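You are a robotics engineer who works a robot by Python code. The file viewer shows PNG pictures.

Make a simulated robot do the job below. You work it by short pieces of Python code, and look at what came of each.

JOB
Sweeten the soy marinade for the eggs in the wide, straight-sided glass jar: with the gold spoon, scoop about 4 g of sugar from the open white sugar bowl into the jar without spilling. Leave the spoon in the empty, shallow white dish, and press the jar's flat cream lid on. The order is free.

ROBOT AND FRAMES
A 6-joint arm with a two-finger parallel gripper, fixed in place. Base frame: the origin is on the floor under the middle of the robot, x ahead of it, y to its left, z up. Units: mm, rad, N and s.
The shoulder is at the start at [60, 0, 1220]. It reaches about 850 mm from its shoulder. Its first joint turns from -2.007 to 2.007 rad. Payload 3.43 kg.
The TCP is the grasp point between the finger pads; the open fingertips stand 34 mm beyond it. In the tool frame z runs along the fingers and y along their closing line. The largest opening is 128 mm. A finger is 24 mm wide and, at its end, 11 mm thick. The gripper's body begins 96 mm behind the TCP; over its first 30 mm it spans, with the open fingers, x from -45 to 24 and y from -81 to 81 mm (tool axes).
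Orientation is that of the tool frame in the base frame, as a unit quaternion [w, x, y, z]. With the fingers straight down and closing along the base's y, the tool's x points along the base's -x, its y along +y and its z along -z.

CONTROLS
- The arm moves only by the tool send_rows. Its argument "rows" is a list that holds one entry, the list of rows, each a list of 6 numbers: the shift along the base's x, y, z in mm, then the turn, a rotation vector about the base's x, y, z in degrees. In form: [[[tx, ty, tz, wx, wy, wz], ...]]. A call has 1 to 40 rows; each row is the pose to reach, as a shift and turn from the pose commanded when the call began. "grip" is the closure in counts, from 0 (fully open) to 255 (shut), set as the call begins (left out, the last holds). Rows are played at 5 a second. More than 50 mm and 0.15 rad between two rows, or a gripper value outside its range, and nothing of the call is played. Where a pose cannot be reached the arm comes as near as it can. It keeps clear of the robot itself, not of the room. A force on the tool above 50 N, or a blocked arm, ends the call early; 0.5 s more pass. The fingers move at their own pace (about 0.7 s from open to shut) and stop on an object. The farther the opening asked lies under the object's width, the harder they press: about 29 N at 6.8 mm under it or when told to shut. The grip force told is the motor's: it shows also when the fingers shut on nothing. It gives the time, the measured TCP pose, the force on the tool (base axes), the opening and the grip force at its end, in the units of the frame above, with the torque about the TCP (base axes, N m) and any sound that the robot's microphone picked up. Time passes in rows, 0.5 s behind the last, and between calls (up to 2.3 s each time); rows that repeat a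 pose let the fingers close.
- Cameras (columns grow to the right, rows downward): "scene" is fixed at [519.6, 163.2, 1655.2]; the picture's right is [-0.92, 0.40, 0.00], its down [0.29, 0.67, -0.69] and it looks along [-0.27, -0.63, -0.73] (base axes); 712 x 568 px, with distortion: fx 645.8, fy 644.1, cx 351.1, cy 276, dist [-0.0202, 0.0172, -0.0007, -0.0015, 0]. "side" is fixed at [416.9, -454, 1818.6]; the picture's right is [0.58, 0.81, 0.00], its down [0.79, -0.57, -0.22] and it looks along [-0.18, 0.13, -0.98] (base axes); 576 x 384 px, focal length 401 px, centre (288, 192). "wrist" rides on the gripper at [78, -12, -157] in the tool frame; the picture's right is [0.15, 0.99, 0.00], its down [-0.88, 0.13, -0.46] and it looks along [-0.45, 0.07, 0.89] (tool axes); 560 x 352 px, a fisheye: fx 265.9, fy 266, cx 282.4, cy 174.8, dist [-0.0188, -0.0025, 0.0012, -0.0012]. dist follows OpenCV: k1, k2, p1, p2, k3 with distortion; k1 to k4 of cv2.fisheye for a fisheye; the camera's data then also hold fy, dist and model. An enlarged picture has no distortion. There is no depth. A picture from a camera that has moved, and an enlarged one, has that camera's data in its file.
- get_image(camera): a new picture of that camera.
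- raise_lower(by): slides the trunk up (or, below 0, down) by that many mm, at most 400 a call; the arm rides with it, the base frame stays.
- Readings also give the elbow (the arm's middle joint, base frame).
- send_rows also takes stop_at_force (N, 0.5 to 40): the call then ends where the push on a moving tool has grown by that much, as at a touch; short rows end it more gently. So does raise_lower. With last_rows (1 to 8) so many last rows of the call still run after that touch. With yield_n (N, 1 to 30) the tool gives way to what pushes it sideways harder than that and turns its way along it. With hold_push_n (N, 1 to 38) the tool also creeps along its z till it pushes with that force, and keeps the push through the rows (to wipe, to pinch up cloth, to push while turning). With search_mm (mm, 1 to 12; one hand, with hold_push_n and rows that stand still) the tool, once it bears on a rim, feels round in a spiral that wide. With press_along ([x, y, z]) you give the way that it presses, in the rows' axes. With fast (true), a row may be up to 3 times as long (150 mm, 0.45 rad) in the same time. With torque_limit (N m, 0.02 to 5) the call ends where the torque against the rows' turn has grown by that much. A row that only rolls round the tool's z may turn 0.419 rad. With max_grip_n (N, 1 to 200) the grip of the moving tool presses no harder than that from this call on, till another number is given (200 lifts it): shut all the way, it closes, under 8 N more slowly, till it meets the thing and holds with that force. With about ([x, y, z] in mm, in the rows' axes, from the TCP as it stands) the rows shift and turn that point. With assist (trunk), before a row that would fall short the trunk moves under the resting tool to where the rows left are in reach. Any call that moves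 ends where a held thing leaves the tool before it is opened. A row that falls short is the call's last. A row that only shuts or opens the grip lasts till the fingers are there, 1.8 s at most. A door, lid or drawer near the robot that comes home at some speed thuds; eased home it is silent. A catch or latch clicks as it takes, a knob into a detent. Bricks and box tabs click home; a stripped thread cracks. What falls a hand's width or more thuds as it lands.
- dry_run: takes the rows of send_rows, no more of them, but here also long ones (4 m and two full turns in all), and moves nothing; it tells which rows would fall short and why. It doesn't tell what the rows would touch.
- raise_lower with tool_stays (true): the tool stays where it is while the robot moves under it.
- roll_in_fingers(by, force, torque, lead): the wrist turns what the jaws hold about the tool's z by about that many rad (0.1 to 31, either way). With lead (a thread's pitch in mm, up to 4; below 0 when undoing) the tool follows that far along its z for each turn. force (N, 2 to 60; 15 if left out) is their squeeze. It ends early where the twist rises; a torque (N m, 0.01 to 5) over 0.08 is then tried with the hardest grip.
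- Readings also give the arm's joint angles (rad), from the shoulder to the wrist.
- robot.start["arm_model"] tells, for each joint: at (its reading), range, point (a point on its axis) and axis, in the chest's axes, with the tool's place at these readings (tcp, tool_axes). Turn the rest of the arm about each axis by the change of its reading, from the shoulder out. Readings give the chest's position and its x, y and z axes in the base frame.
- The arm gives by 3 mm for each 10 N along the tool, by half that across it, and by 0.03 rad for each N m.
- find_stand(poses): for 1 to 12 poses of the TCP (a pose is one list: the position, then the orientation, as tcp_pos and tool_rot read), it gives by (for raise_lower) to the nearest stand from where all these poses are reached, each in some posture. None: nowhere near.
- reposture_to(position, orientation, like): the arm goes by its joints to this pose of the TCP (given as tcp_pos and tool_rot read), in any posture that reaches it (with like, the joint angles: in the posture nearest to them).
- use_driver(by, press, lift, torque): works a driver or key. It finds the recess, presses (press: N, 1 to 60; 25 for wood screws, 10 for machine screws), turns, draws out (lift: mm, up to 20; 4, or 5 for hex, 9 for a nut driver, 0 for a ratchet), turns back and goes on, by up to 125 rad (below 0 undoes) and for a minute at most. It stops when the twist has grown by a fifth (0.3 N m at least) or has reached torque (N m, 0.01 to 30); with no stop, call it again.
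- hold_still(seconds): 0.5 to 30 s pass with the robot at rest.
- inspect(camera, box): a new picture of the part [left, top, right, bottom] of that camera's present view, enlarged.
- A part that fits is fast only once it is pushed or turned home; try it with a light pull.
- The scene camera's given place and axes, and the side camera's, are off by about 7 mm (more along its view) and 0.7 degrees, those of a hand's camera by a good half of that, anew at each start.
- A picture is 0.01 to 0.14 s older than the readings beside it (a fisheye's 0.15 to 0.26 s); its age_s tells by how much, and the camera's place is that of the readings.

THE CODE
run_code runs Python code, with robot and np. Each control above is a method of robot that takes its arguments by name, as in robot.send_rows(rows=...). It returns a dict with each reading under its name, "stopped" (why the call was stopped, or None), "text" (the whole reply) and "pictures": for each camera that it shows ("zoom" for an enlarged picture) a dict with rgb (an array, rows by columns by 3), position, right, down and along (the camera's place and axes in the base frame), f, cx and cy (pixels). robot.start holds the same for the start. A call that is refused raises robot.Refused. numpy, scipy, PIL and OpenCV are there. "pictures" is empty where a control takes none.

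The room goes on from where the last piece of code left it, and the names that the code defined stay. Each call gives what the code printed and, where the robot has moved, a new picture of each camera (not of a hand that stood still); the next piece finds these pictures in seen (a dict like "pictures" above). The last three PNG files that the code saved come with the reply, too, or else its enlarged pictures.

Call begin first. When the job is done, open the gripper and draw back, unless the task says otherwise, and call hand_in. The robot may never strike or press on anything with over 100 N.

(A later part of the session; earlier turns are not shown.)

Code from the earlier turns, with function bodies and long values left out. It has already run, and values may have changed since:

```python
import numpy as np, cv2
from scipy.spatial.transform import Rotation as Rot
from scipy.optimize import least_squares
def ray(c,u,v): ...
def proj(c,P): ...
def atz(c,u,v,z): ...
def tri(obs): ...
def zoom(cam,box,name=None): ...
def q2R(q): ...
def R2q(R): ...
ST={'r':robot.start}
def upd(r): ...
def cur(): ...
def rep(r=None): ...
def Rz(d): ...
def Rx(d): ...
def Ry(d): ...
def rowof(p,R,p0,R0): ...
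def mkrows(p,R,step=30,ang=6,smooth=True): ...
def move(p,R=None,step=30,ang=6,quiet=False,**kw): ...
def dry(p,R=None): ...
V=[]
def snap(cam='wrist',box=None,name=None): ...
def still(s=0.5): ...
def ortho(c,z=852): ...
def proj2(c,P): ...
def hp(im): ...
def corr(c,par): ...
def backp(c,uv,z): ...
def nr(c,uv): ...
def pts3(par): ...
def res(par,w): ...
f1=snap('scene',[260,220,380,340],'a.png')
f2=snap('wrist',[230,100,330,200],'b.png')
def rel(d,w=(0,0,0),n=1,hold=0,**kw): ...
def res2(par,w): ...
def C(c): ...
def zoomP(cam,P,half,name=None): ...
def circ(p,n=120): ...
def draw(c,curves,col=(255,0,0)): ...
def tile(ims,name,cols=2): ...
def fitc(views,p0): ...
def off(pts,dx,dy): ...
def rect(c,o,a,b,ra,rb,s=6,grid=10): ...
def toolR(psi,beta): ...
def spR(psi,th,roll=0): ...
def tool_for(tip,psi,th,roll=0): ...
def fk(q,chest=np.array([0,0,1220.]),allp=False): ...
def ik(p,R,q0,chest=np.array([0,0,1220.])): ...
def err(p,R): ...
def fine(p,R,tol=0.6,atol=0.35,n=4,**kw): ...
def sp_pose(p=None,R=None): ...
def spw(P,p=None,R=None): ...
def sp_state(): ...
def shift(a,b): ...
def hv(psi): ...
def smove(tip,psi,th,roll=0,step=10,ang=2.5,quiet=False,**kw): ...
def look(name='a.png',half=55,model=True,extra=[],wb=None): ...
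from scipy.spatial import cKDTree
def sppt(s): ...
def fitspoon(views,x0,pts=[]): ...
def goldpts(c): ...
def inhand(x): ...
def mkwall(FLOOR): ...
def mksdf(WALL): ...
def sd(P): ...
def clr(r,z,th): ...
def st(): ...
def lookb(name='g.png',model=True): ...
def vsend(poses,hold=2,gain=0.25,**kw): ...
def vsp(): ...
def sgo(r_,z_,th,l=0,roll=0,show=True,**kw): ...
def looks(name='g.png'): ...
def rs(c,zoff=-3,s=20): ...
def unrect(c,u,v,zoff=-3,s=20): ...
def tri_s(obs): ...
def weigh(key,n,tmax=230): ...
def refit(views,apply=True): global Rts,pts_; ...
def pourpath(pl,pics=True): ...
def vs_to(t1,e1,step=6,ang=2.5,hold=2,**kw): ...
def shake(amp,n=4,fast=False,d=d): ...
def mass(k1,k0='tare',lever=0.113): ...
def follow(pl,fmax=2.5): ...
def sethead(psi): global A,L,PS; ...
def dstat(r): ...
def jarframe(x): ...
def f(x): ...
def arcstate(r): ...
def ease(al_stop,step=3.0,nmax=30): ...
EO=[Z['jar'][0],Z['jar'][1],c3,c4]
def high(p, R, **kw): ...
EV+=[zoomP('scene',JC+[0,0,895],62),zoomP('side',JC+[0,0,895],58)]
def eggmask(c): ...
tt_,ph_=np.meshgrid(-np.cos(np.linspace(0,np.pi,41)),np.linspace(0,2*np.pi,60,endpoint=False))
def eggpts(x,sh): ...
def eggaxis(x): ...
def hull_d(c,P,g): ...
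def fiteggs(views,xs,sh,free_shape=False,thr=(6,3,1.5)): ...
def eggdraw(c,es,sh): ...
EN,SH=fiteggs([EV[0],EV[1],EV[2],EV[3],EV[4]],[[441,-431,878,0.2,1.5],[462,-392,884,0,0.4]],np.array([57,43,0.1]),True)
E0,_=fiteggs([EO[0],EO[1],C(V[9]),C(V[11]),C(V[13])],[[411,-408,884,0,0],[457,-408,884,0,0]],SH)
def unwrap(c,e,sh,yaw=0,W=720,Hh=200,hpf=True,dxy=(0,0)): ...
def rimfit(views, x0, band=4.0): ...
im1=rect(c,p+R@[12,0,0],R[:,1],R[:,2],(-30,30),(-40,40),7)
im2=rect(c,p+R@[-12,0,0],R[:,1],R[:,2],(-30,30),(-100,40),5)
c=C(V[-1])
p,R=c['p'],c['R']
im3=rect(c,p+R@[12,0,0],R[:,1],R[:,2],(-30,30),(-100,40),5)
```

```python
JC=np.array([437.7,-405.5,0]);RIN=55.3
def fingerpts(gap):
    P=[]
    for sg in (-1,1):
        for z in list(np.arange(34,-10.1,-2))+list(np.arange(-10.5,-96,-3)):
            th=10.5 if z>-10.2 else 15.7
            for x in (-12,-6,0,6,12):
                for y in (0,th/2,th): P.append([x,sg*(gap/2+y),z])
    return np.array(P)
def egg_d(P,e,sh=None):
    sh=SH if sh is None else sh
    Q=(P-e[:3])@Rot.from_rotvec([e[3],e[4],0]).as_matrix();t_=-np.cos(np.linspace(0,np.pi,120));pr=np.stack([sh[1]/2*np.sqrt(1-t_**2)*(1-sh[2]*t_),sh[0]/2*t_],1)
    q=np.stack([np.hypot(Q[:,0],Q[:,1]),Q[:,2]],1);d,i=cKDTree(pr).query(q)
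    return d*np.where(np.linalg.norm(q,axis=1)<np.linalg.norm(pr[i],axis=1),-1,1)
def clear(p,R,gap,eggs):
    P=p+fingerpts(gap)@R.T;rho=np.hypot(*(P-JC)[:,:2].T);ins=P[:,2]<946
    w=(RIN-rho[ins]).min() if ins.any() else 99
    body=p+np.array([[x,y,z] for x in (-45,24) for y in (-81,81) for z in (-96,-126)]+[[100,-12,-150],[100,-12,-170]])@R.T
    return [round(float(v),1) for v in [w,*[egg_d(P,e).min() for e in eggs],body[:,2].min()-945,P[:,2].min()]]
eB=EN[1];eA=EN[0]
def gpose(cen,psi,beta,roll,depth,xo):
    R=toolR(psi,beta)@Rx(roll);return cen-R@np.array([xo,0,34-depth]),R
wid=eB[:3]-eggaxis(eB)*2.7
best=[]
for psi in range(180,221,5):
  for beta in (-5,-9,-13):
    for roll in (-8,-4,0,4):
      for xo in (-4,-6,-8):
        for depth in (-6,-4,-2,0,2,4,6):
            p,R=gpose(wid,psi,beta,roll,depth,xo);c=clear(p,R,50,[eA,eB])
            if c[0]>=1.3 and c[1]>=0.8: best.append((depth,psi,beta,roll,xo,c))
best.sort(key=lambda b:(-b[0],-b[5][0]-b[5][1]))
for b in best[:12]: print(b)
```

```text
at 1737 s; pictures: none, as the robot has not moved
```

```python
def gp2(x,depth):
    R=toolR(x[0],x[1])@Rx(x[2]);return wid-R@np.array([x[3],x[4],34-depth]),R
from scipy.optimize import minimize
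def clear_raw(p,R,gap,eggs):
    P=p+fingerpts(gap)@R.T;rho=np.hypot(*(P-JC)[:,:2].T);ins=P[:,2]<946
    return [(RIN-rho[ins]).min()]+[egg_d(P,e).min() for e in eggs]
for depth in (-10,-7,-4,0,4):
    bb=None
    for x0 in ([198,-10,0,-7,0],[215,-10,0,-7,0],[185,-12,0,-7,0]):
        f=lambda x:-min(clear_raw(*gp2(x,depth),48,[eA,eB]))+max(0,abs(x[3])-8)+max(0,abs(x[4])-1)+max(0,abs(x[1])-20)*.2+max(0,abs(x[2])-12)*.2
        s=minimize(f,x0,method='Nelder-Mead',options=dict(maxfev=300,initial_simplex=np.array([x0]+[np.array(x0)+d for d in np.diag([10,-4,4,-1,1])],float)))
        if bb is None or s.fun<bb.fun: bb=s
    print(depth,bb.x,clear(*gp2(bb.x,depth),48,[eA,eB]))
```

```text
-10 [204.84  -4.43   5.13  -7.89   1.  ] [2.9, 2.9, 2.9, 70.2, 891.1]
-7 [207.08  -5.71   7.72  -7.5    0.81] [2.2, 2.2, 2.2, 62.0, 886.2]
-4 [209.42  -5.91   9.52  -7.63   0.41] [1.5, 1.6, 1.5, 55.7, 882.0]
0 [207.26  -8.54   8.86  -5.38  -0.4 ] [0.7, 0.7, 0.7, 51.0, 877.8]
4 [208.23 -13.06   1.24  -5.86  -1.  ] [-0.3, -0.3, 0.6, 55.0, 877.1]
at 1737 s; pictures: none, as the robot has not moved
```

```python
pB,RB=gp2([208.5,-7,9,-6.8,0.2],-2)
for b in (0,5,10,20,30,45,60,80): print(b,clear(pB-RB[:,2]*b,RB,49,[eA,eB]))
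print(ik(pB,RB,[0.8,1,0,1,0,1,-1.2]))
high([330,-400,1080],toolR(150,0),grip=157)
high(pB-RB[:,2]*130,RB)
move(pB-RB[:,2]*75,RB,step=10,stop_at_force=3);fine(pB-RB[:,2]*75,RB,n=2,tol=1.0);rep()
def fing_lines(p,R,gap):
    return [p+np.array([[x,sg*(gap/2+y),34] for x in np.linspace(-12,12,7) for y in (0,10.5)])@R.T for sg in (-1,1)]
def lookj(name='g.png',es=None,extra=[]):
    cs=[zoomP('wrist',JC+[0,0,900],62),zoomP('scene',JC+[0,0,900],70),zoomP('side',JC+[0,0,900],62)]
    ims=[]
    for c in cs:
        c2=dict(c);c2['rgb']=eggdraw(c,es,SH) if es else c['rgb'];ims.append(draw(c2,extra)[:,:660])
    tile(ims,name,3);return cs
cs=lookj(es=[eA,eB],extra=fing_lines(*cur(),49.2))
```

```text
0 [0.7, 0.7, 1.8, 53.8, 880.0]
5 [1.1, 3.1, 1.9, 58.7, 884.9]
10 [1.2, 6.0, 2.4, 63.6, 889.8]
20 [1.1, 12.9, 5.1, 73.5, 899.6]
30 [5.3, 20.8, 10.3, 83.3, 909.4]
45 [5.4, 33.8, 21.7, 98.0, 924.1]
60 [5.3, 47.4, 35.1, 112.7, 938.8]
80 [99.0, 66.2, 53.9, 132.3, 958.4]
(array([ 0.82,  1.01,  0.  ,  1.32,  0.13,  0.63, -1.4 ]), np.float64(1.7053025658242404e-13))
t 1747.9 tcp [445.3, -387.7, 992.5] q [0.078, -0.238, 0.966, -0.062] F [0.5, 0.2, 0.4] T [-0.01, 0.02, 0.0] gap 48.7 0.0 j [0.826, 0.813, 0.0, 1.421, 0.117, 0.728, -1.389] stop None
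err [0.8  1.47 0.36] [ 0.06 -0.14 -0.2 ]
t 1749.6 tcp [442.6, -390.5, 993.4] q [0.077, -0.242, 0.965, -0.061] F [0.2, -0.8, 0.3] T [-0.01, 0.03, 0.05] gap 48.7 0.0 j [0.831, 0.815, 0.0, 1.414, 0.12, 0.733, -1.405] stop None
at 1750 s; pictures: scene, wrist, side, g.png
```

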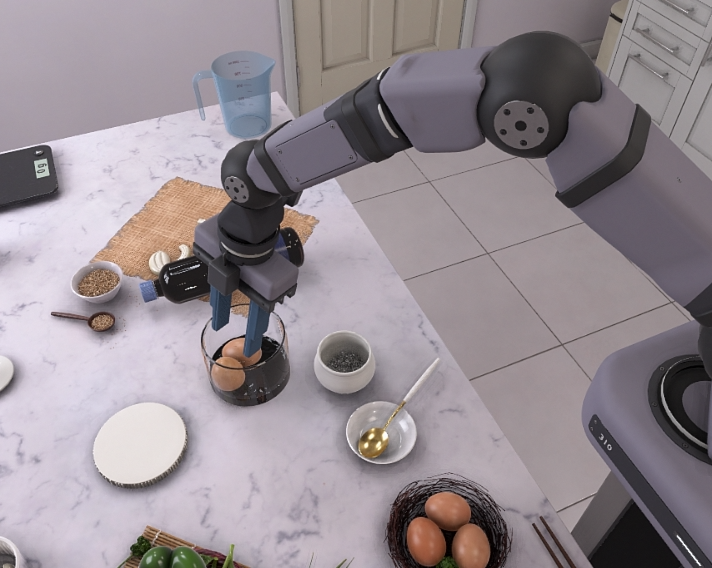

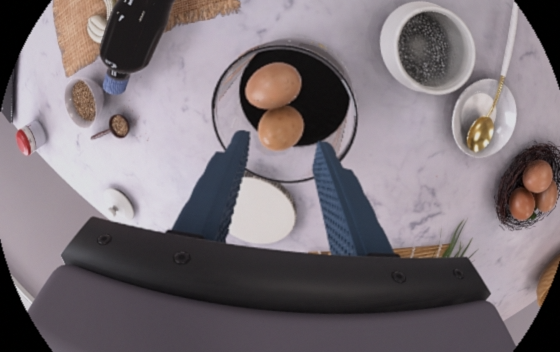

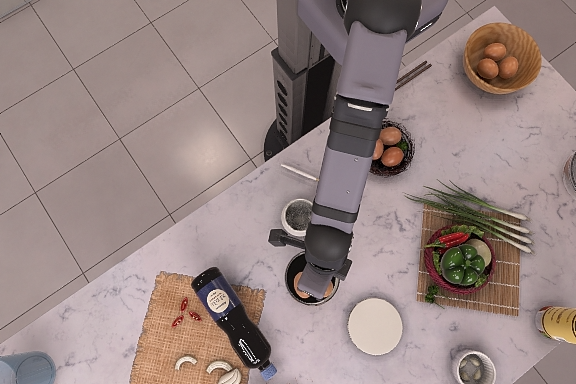

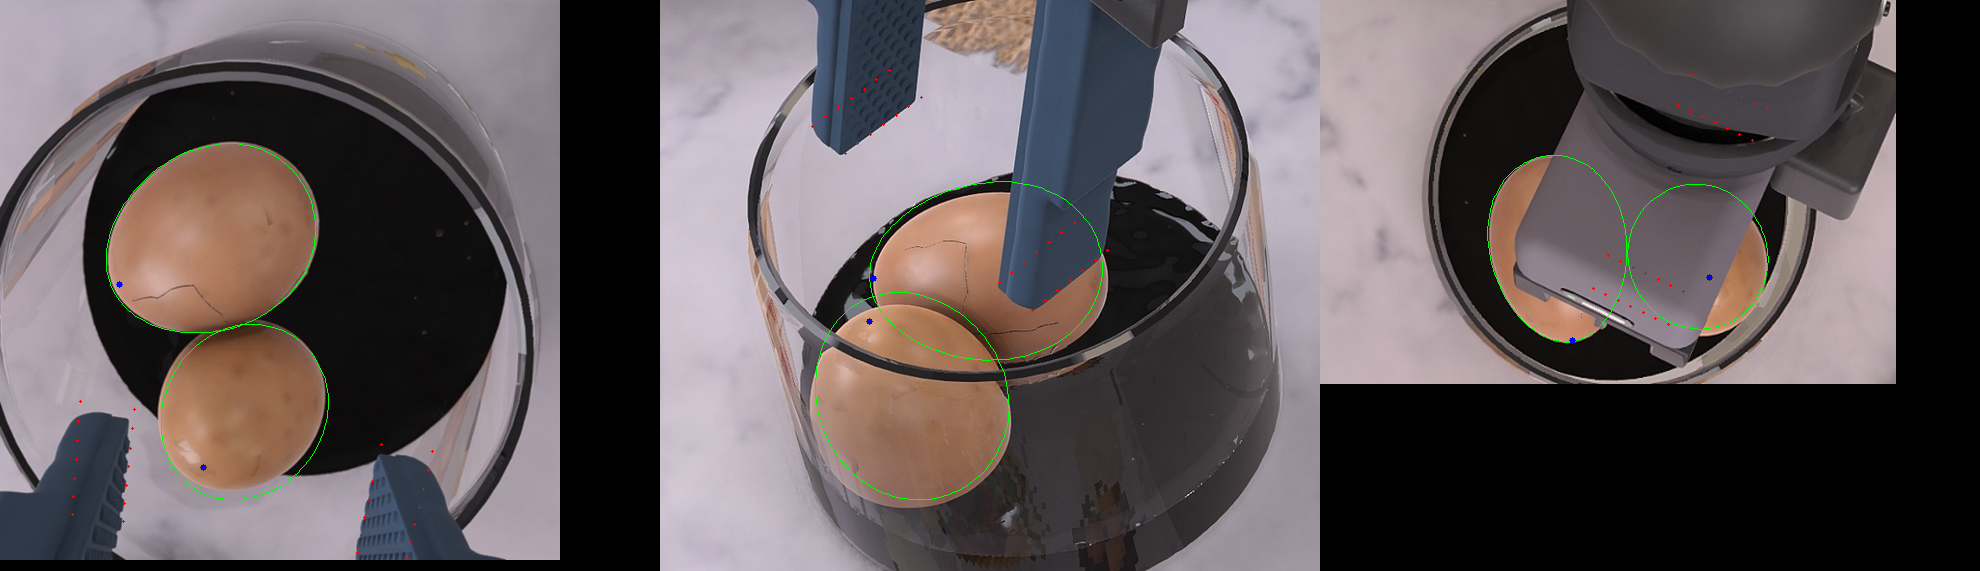

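```python
def fiteggs(views,xs,sh,free_shape=False,thr=(6,3,1.5),quiet=False):
    gs=[eggmask(c)[::6] for c in views];x=np.r_[np.ravel(xs),sh,np.zeros(2*len(views))];ne=len(xs)
    wv=np.repeat([1.5 if c['cam']=='wrist' else 8 for c in views],2)
    for th_ in thr:
        sel=[]
        for c,g in zip(views,gs):
            d=np.stack([np.abs(hull_d(c,eggpts(x[5*i:5*i+5],x[5*ne:5*ne+3]),g)) for i in range(ne)]);sel.append([g[(d.argmin(0)==i)&(d[i]<th_)] for i in range(ne)])
        def f(x):
            s_=x[5*ne:5*ne+3];out=[]
            for k,c in enumerate(views):
                o_=x[5*ne+3+2*k]*c['right']+x[5*ne+4+2*k]*c['down']
                for i in range(ne):
                    if len(sel[k][i]): out.append(hull_d(c,eggpts(x[5*i:5*i+5],s_)+o_,sel[k][i]))
            d=np.concatenate(out);d=np.sign(d)*np.sqrt(2*0.16*(np.sqrt(1+d*d/0.16)-1))
            return np.r_[d,x[5*ne+3:]*wv*0.5,(s_-sh)*(np.array([0.05,0.05,1]) if free_shape else np.array([30,30,1000]))]
        s=least_squares(f,x,x_scale=np.r_[[1,1,1,.03,.03]*ne,1,1,.02,np.ones(2*len(views))],max_nfev=25);x=s.x
    out=[x[5*i:5*i+5] for i in range(ne)];s_=x[5*ne:5*ne+3]
    for e in out:
        a=eggaxis(e);print('centre',e[:3],'axis',a,'tilt %.0f az %.0f'%(np.degrees(np.arccos(a[2])),np.degrees(np.arctan2(a[1],a[0]))),'bottom z %.1f top %.1f'%(eggpts(e,s_)[:,2].min(),eggpts(e,s_)[:,2].max()))
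    print('shape',s_,'rms',np.sqrt(np.mean(s.fun**2)),'off',x[5*ne+3:]);return out,s_
EN,SH=fiteggs([EV[0],EV[1],EV[2],EV[3],EV[4],cs[0]],EN,SH,True)
E0,_=fiteggs([EO[0],EO[1],C(V[9]),C(V[11]),C(V[13])],E0,SH)
eA,eB=EN;wid=eB[:3]-eggaxis(eB)*2.7
for depth in (-4,-2,0,2):
    x0=[208,-7,8,-6.5,0]
    f=lambda x:-min(clear_raw(*gp2(x,depth),48.7,[eA,eB]))+max(0,abs(x[3])-7.5)+max(0,abs(x[4])-1)+max(0,abs(x[1])-20)*.2+max(0,abs(x[2])-10)*.2
    s=minimize(f,x0,method='Nelder-Mead',options=dict(maxfev=300,initial_simplex=np.array([x0]+[np.array(x0)+d for d in np.diag([10,-4,4,-1,1])],float)))
    print(depth,s.x,clear(*gp2(s.x,depth),48.7,[eA,eB]))
tile([eggdraw(c,EN,SH)[:,:600] for c in EV+[cs[0]]],'g.png',3)
```

```text
centre [ 442.15 -429.16  876.37] axis [ 0.88 -0.45 -0.14] tilt 98 az -27 bottom z 854.2 top 899.0
centre [ 470.85 -395.65  883.42] axis [ 0.2  -0.08  0.98] tilt 12 az -23 bottom z 854.2 top 912.6
shape [59.02 44.47  0.07] rms 0.3837534222515101 off [ 0.58  0.1   0.11 -1.   -0.33  0.85  0.19  0.03  0.06  0.25  0.02 -0.2 ]
centre [ 411.8  -407.74  883.67] axis [ 0.02 -0.03  1.  ] tilt 2 az -63 bottom z 854.2 top 913.2
centre [ 459.72 -407.36  883.01] axis [-0.02 -0.01  1.  ] tilt 1 az -150 bottom z 853.5 top 912.5
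shape [59.02 44.48  0.07] rms 0.2887878247958159 off [ 0.35  0.07  0.07  0.37  0.33  0.92 -0.47 -0.2  -0.16 -0.17]
-4 [207.83  -8.8    9.94  -5.98  -0.46] [0.5, 0.5, 0.5, 47.7, 875.9]
-2 [208.98  -6.12   9.06  -6.69  -1.  ] [0.1, 0.1, 0.1, 49.3, 875.1]
0 [208.99  -6.83   9.72  -6.3   -1.  ] [-0.4, -0.4, -0.4, 45.7, 872.6]
2 [210.17 -14.09  10.    -6.37  -1.  ] [-0.7, -0.7, -0.3, 36.8, 868.4]
at 1750 s; pictures: g.png
```

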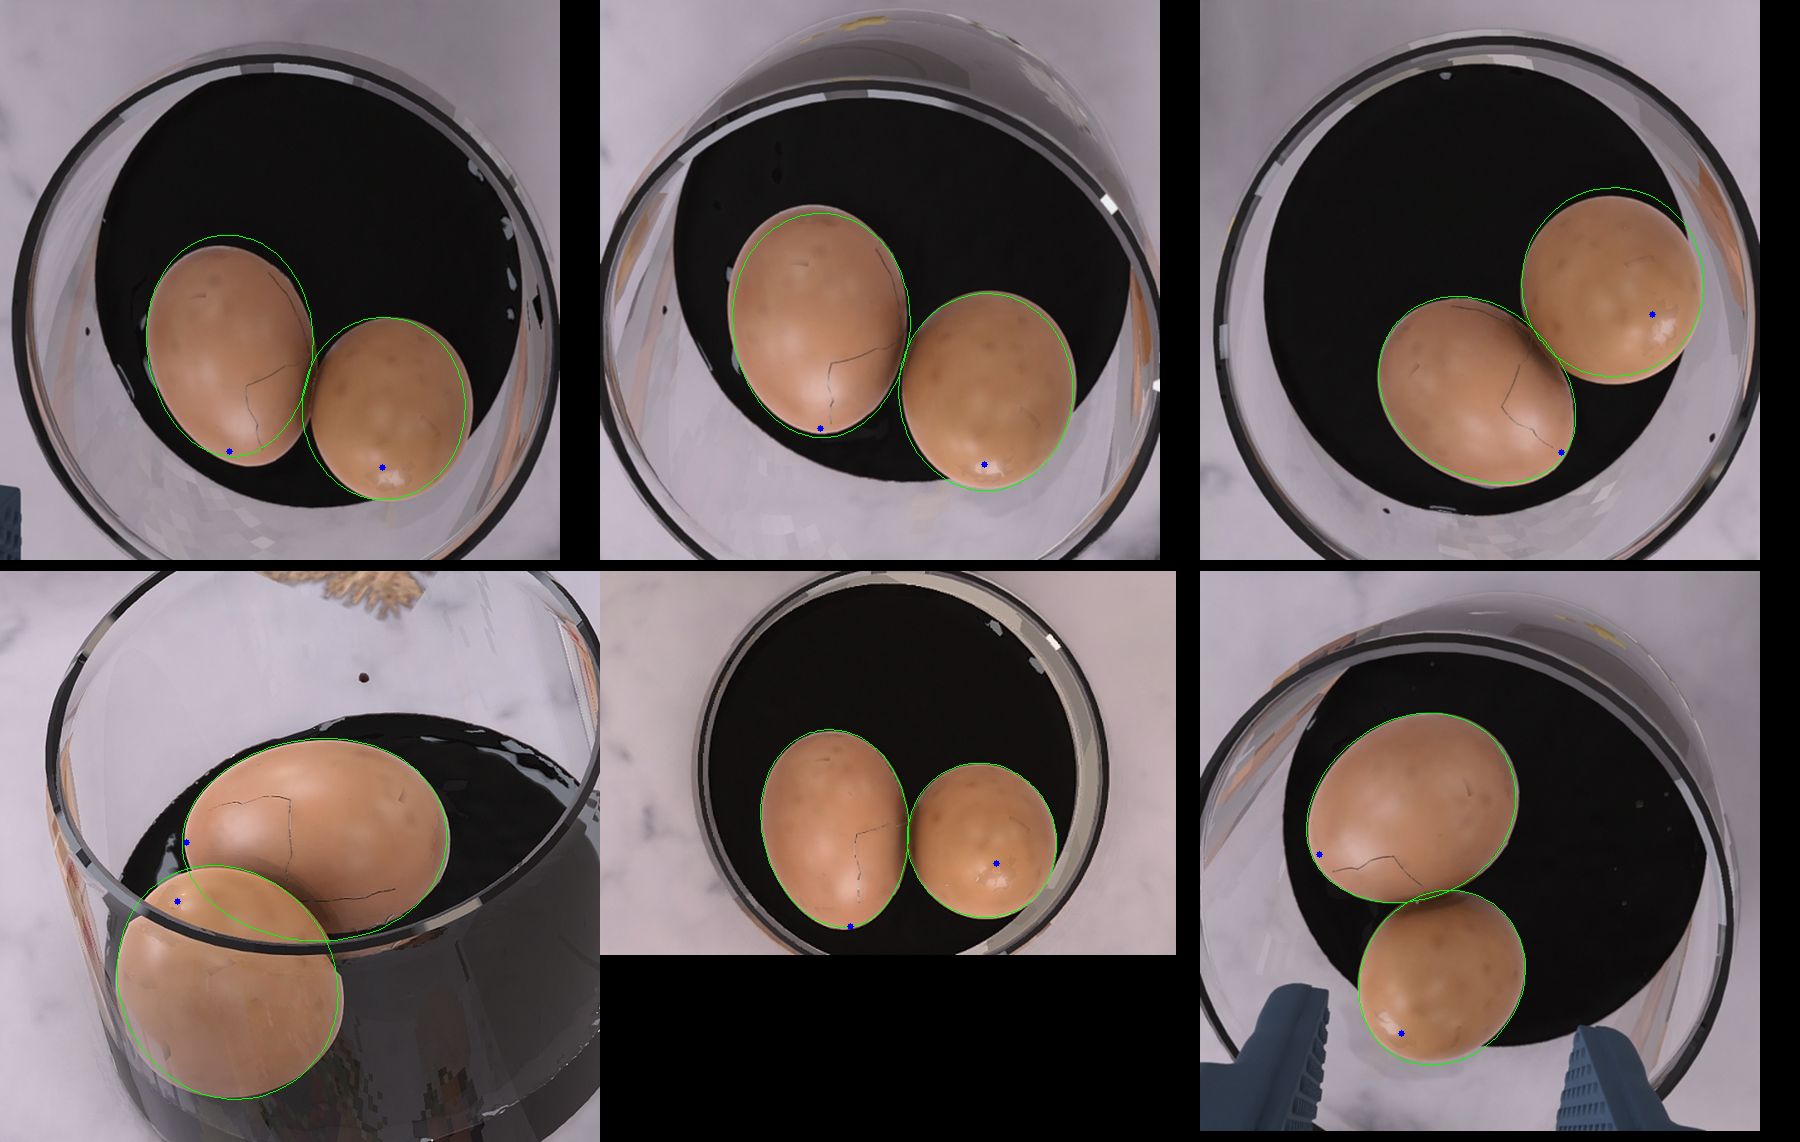

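```python
RIN=56.3
pB,RB=gp2([209,-7,9,-6.5,-0.3],-2)
VC=[*cur()]
def vgo(p,R,step=5,ang=2.5,hold=3,gain=0.3,**kw):
    p=np.array(p,float);rv=Rot.from_matrix(R@VC[1].T).as_rotvec();n=int(max(1,np.ceil(np.linalg.norm(p-VC[0])/step),np.ceil(np.degrees(np.linalg.norm(rv))/ang)))
    return vsend([(VC[0]+(p-VC[0])*i/n,Rot.from_rotvec(rv*i/n).as_matrix()@VC[1]) for i in range(1,n+1)],hold,gain,**kw)
def descend(pT,RT,bs,gap,eggs,fmax=1.3):
    for b in bs:
        r=vgo(pT-RT[:,2]*b,RT,step=4,hold=4,stop_at_force=3);p,R=cur()
        print(b,'err',(p-(pT-RT[:,2]*b))@RT,clear(p,R,gap,eggs),r.get('mean force'),r['stopped'] or '')
        if r['stopped'] or np.linalg.norm(r['mean force'])>fmax: return False
    return True
ok=descend(pB,RB,[55,40,28,20,14],48.7,[eA,eB])
cs=lookj(es=[eA,eB],extra=fing_lines(*cur(),48.7))
```

```text
55 err [-1.72  0.07  0.46] [5.3, 41.4, 29.8, 102.8, 928.8] [0.34, 0.18, 0.3] 
40 err [-1.06 -0.66 -0.02] [6.5, 28.5, 17.7, 88.4, 914.5] [0.09, -0.33, -0.13] 
28 err [ 0.32 -0.77 -1.26] [6.0, 18.7, 9.8, 77.7, 903.8] [-0.17, 0.37, -0.08] 
20 err [ 0.37 -0.7  -4.99] [3.2, 15.3, 7.2, 73.5, 899.6] None stopped in row 3: the force on the tool changed by as much as was asked; the commanded pose now lies on the row's line, as far along as the tool got
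at 1761 s; pictures: scene, wrist, side, g.png
```

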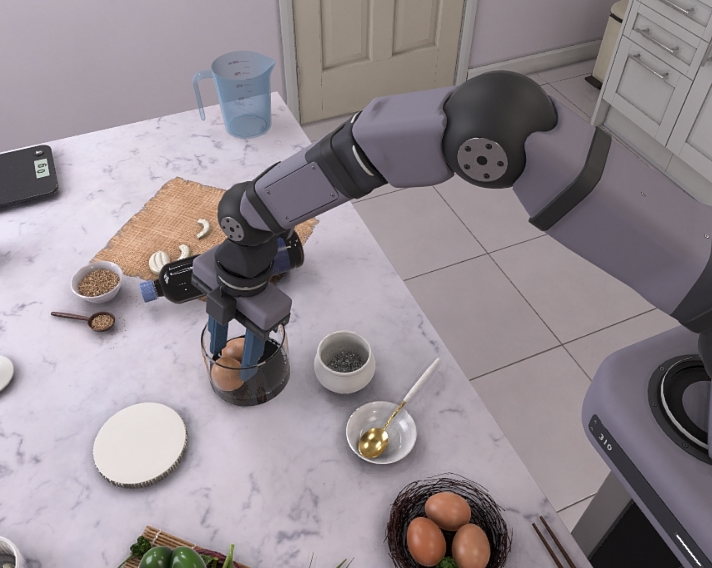

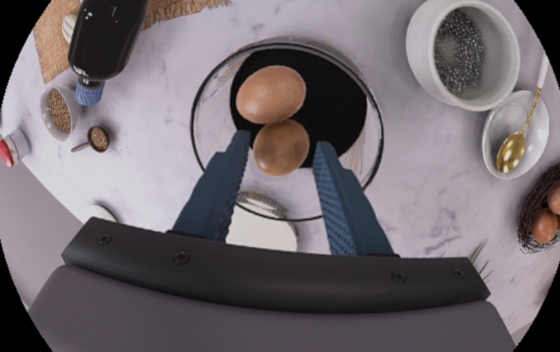

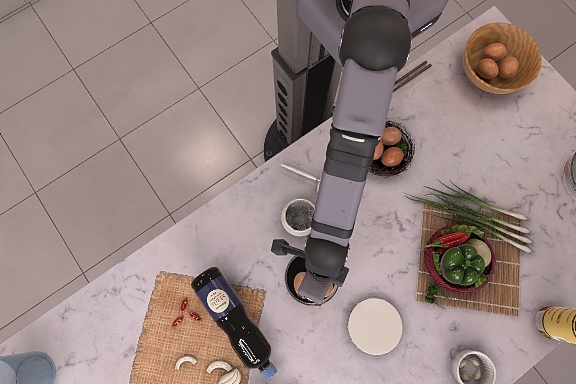

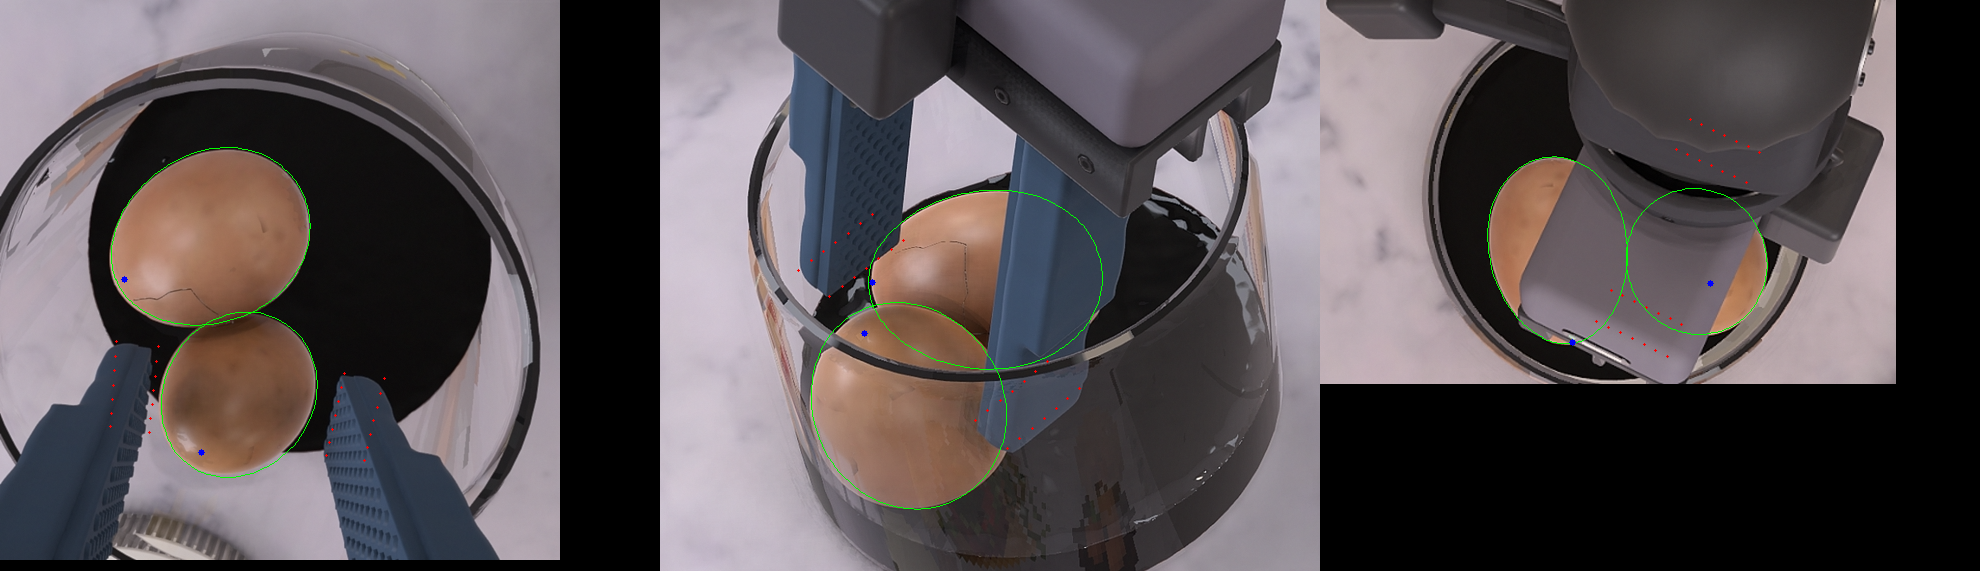

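```python
r=ST['r'];print(r['force'],r['torque'])
r=still(1.5);print(r['mean force'],r['torque'])
p,R=cur();P=p+fingerpts(48.7)@R.T;rho=np.hypot(*(P-JC)[:,:2].T);Pl=fingerpts(48.7)
for sg in (-1,1):
    m=(np.sign(Pl[:,1])==sg)&(P[:,2]<950);i=np.argsort(-rho*m)[:3];print(sg,[(Pl[k].tolist(),P[k].round(1).tolist(),round(rho[k],1)) for k in i])
c1=zoomP('scene',[475,-430,940],35);c2=C(snap('wrist',[180,130,260,210]));c3=C(snap('wrist',[310,150,390,230]))
tile([c1['rgb'],c2['rgb'],c3['rgb']],'g.png',2)
```

```text
[0.3, -0.5, 0.3] [0.02, -0.01, 0.03]
[-0.17, -0.33, 0.09] [0.0, 0.01, -0.01]
-1 [([-12.0, -34.85, 34.0], [486.1, -421.7, 913.2], np.float64(51.1)), ([-12.0, -34.85, 32.0], [485.8, -421.5, 915.2], np.float64(50.7)), ([-12.0, -34.85, 30.0], [485.4, -421.4, 917.1], np.float64(50.3))]
1 [([-12.0, 40.05, -13.5], [443.1, -352.5, 948.2], np.float64(53.3)), ([-12.0, 40.05, -10.5], [443.6, -352.7, 945.3], np.float64(53.1)), ([-6.0, 40.05, -13.5], [437.9, -355.4, 947.5], np.float64(50.1))]
at 1766 s; pictures: scene, wrist, side, g.png
```

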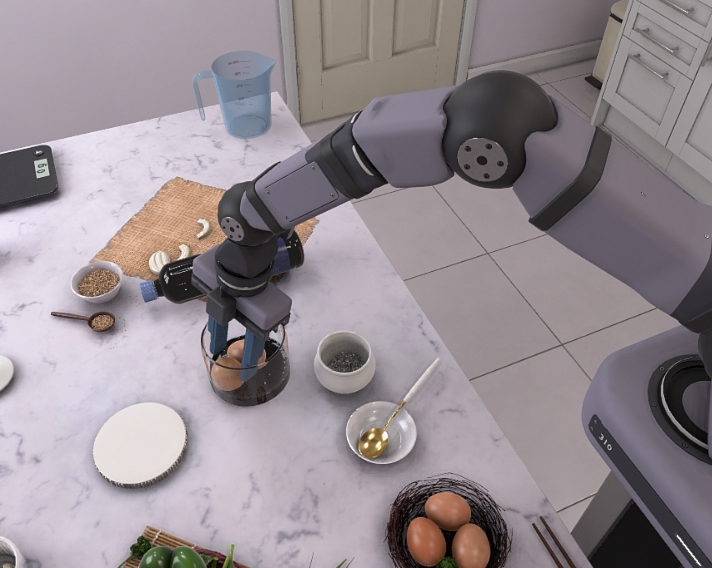

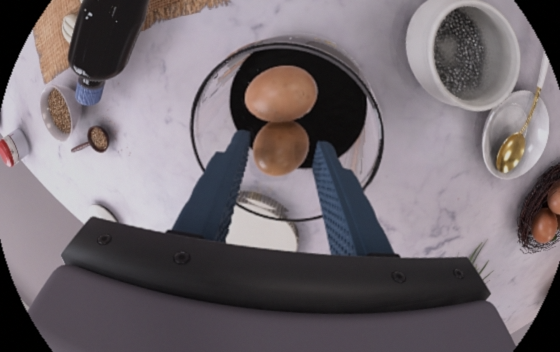

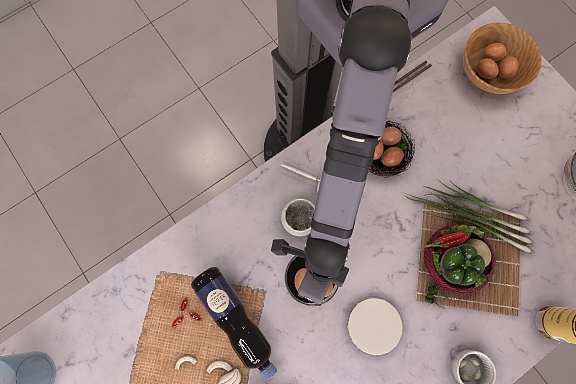

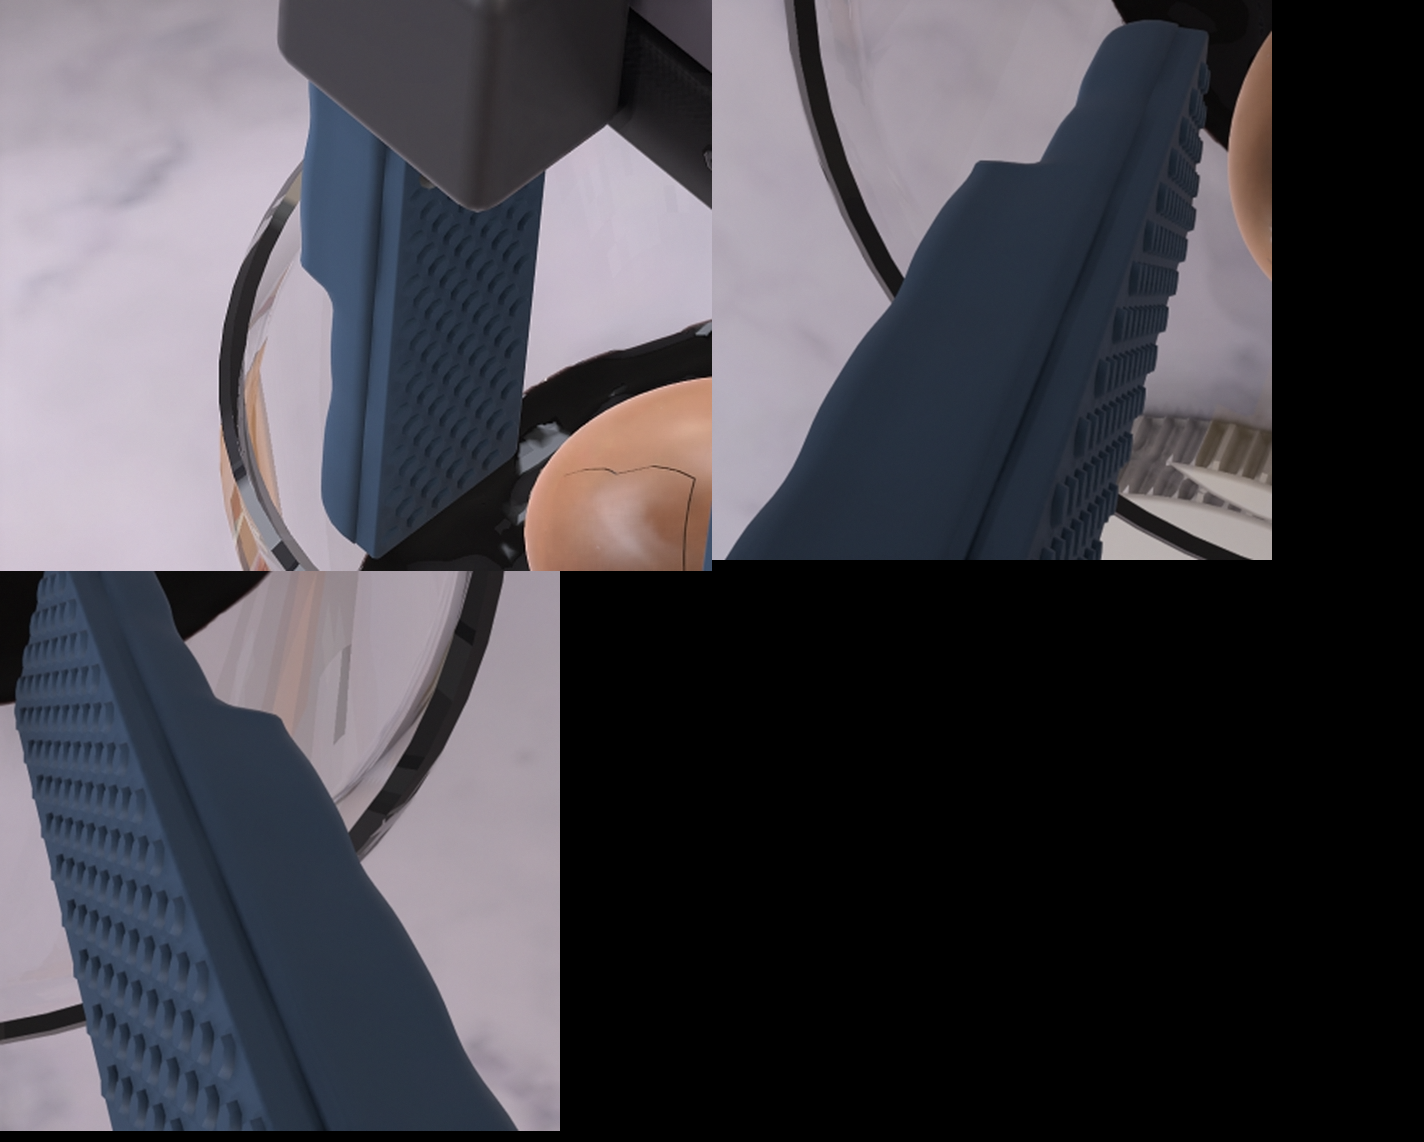

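```python
def fingerpts(gap):
    P=[]
    for sg in (-1,1):
        for z in list(np.arange(34,-8.1,-2))+list(np.arange(-9,-96,-3)):
            th=11 if z>-8.5 else 19
            for x in (-12,-6,0,6,12):
                for y in (0,th/2,th): P.append([x,sg*(gap/2+y),z])
    return np.array(P)
p,R=cur();VC=[p,R]
vgo(p-R[:,2]*10+[0,-2,0],R);still(2)
cs=lookj(es=None)
EN,_=fiteggs(cs,EN,SH,thr=(10,5,2,1.5))
print('jar',rimfit([cs[1],cs[2]],[437.7,-405.5,944.4,58],3))
tile([eggdraw(c,EN,SH)[:,:660] for c in cs],'g.png',3)
```

```text
centre [ 433.36 -425.69  876.25] axis [ 0.7  -0.7  -0.12] tilt 97 az -45 bottom z 854.1 top 898.9
centre [ 470.4  -397.34  880.78] axis [ 0.26 -0.04  0.96] tilt 16 az -10 bottom z 851.7 top 909.7
shape [59.02 44.48  0.07] rms 0.3978920707396829 off [ 0.43  1.37  0.2  -0.09  0.05  0.15]
jar (array([ 437.67, -405.36,  944.76,   58.27]), np.float64(0.2525805123940579))
at 1772 s; pictures: scene, wrist, side, g.png
```

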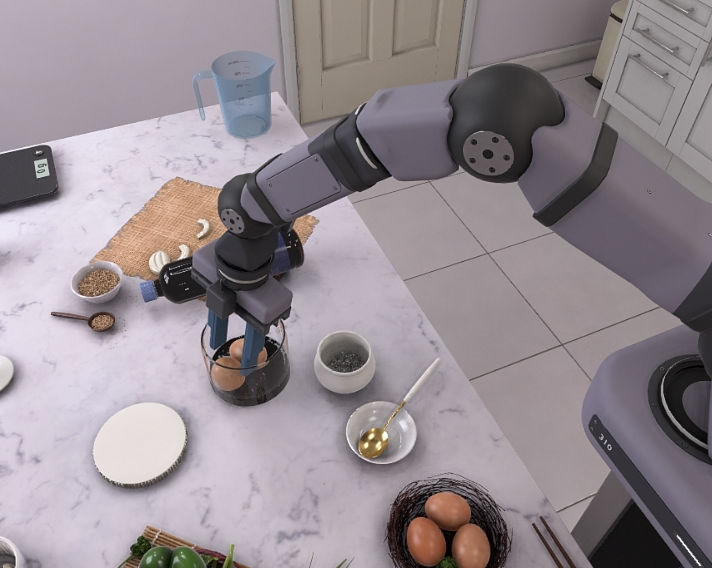

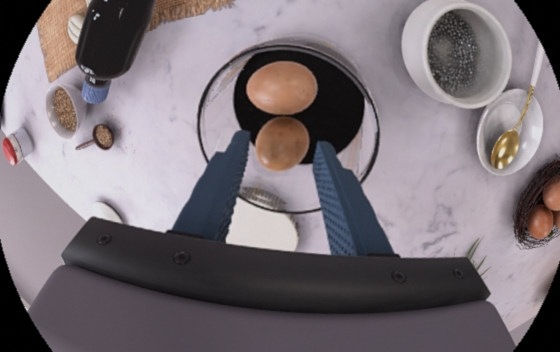

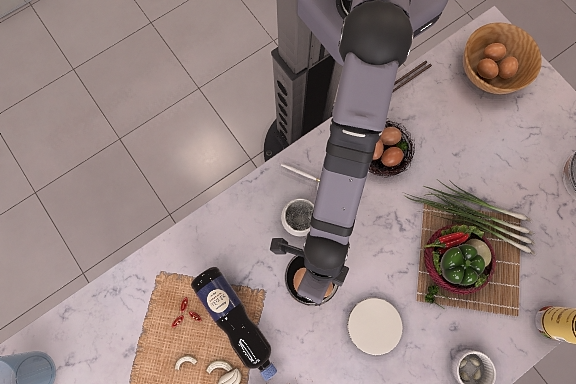

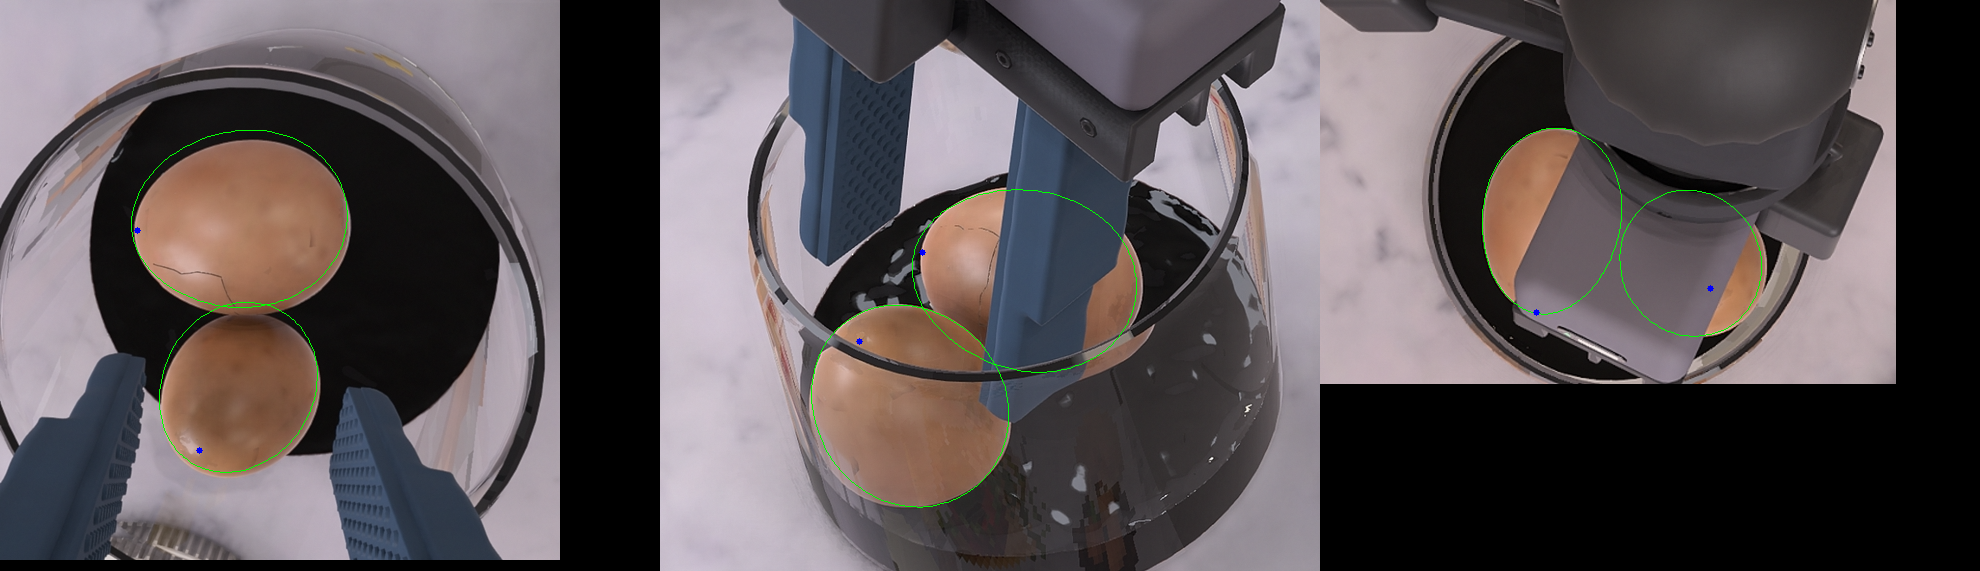

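```python
still(10)
cs=lookj(es=None)
EN[1][2]=883.4
EN,_=fiteggs(cs,EN,SH,thr=(12,5,2,1.5))
eA=EN[0];eB=np.r_[470.8,-396.0,883.4,EN[1][3:]*0.5+eB[3:]*0.5];wid=eB[:3]-eggaxis(eB)*2.2
for depth in (0,3,6):
    x0=[198,-12,2,-6.5,0]
    f=lambda x:-min(np.array(clear_raw(*gp2(x,depth),48.7,[eA,eB]))+[0,0,0.5])+max(0,abs(x[3])-7)+max(0,abs(x[4])-1)+max(0,abs(x[1])-20)*.2+max(0,abs(x[2])-10)*.2
    s=minimize(f,x0,method='Nelder-Mead',options=dict(maxfev=300,initial_simplex=np.array([x0]+[np.array(x0)+d for d in np.diag([10,-4,4,-1,1])],float)))
    print(depth,s.x,clear(*gp2(s.x,depth),48.7,[eA,eB]))
tile([eggdraw(c,[eA,eB],SH)[:,:660] for c in cs],'g.png',3)
```

```text
centre [ 430.46 -414.44  875.59] axis [-0.72  0.69  0.01] tilt 89 az 136 bottom z 853.3 top 897.8
centre [ 470.59 -396.26  881.99] axis [ 0.25 -0.06  0.97] tilt 15 az -13 bottom z 852.8 top 911.0
shape [59.02 44.48  0.07] rms 0.41082413557141206 off [-0.12  0.44  0.16 -0.1   0.08  0.09]
0 [196.42 -14.99   1.25  -5.59   0.07] [2.6, 3.5, 2.0, 52.4, 876.0]
3 [197.07 -18.37   0.52  -6.63  -0.01] [2.7, 2.5, 2.0, 46.4, 872.2]
6 [196.74 -12.79   0.5   -7.    -0.01] [2.7, 2.5, 2.0, 49.6, 870.9]
at 1786 s; pictures: scene, wrist, side, g.png
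```

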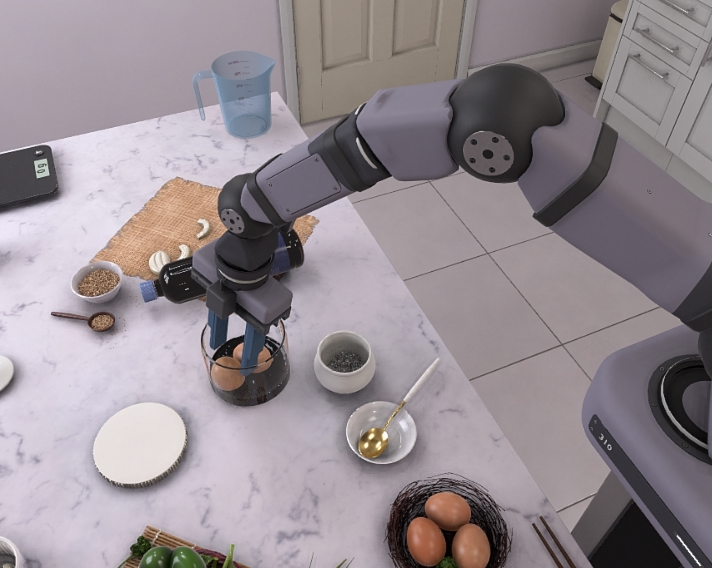

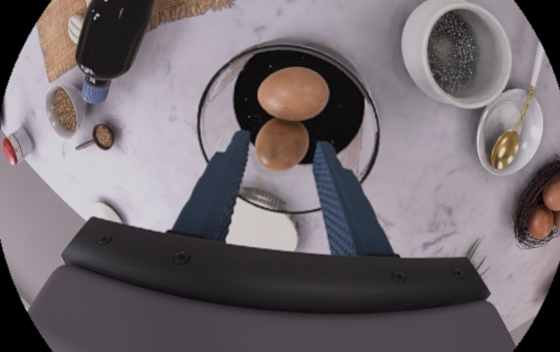

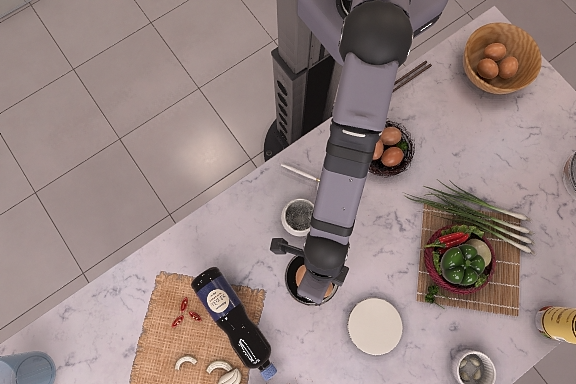

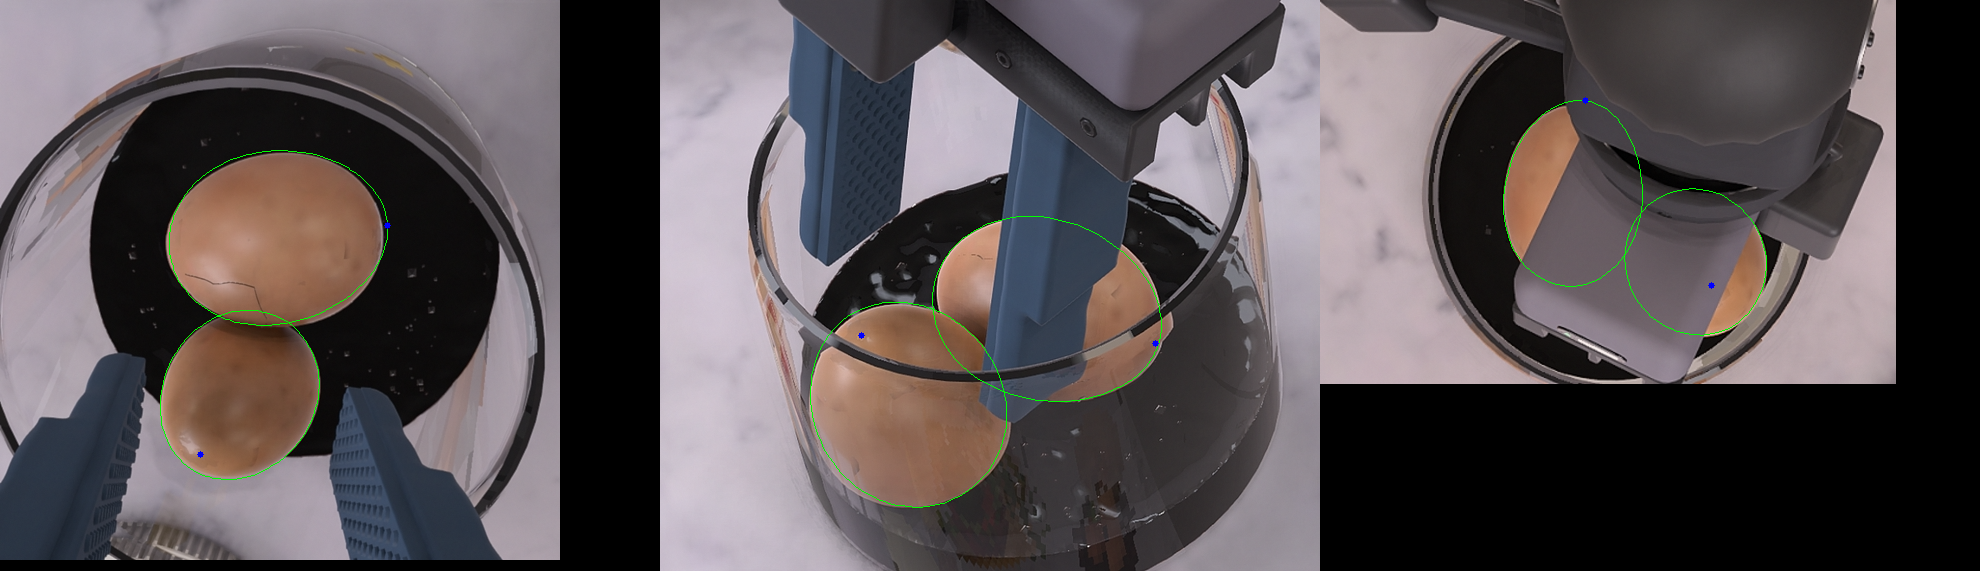

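```python
eA[3:]=Rot.from_rotvec([0,0,np.radians(-44)]).apply([0,np.radians(97),0])[:2]
pB,RB=gp2([197,-14,0.5,-6.5,0],4)
for b in (0,10,20,30,40): print(b,clear(pB-RB[:,2]*b,RB,48.7,[eA,eB]))
VC=[*cur()]
vgo(pB-RB[:,2]*42,RB,step=3,ang=2)
ok=descend(pB,RB,[42,32,24,17,12],48.7,[eA,eB])
cs=lookj(es=[eA,eB],extra=fing_lines(*cur(),48.7))
```

```text
0 [2.5, 4.2, 1.9, 50.4, 872.6]
10 [4.4, 4.5, 2.1, 60.2, 882.3]
20 [6.0, 7.9, 4.3, 69.9, 892.0]
30 [7.9, 13.8, 8.7, 79.6, 901.7]
40 [9.5, 20.9, 15.2, 89.3, 911.4]
42 err [0.1  1.5  1.24] [8.5, 21.0, 14.7, 90.0, 912.1] [0.03, -0.05, -0.1] 
32 err [ 0.77 -0.34  0.16] [8.4, 14.6, 9.9, 81.2, 903.4] [0.31, -0.18, 0.18] 
24 err [-1.02  0.91  1.57] [5.0, 9.6, 4.3, 72.5, 894.7] [-0.03, 0.1, -0.29] 
17 err [ 0.66  1.08 -0.29] [5.1, 5.8, 2.4, 67.1, 889.2] [0.07, 0.01, -0.35] 
12 err [-0.22  0.89 -0.02] [4.1, 4.9, 1.4, 62.2, 884.4] [-0.16, -0.31, 0.02]
at 1798 s; pictures: scene, wrist, side, g.png
```

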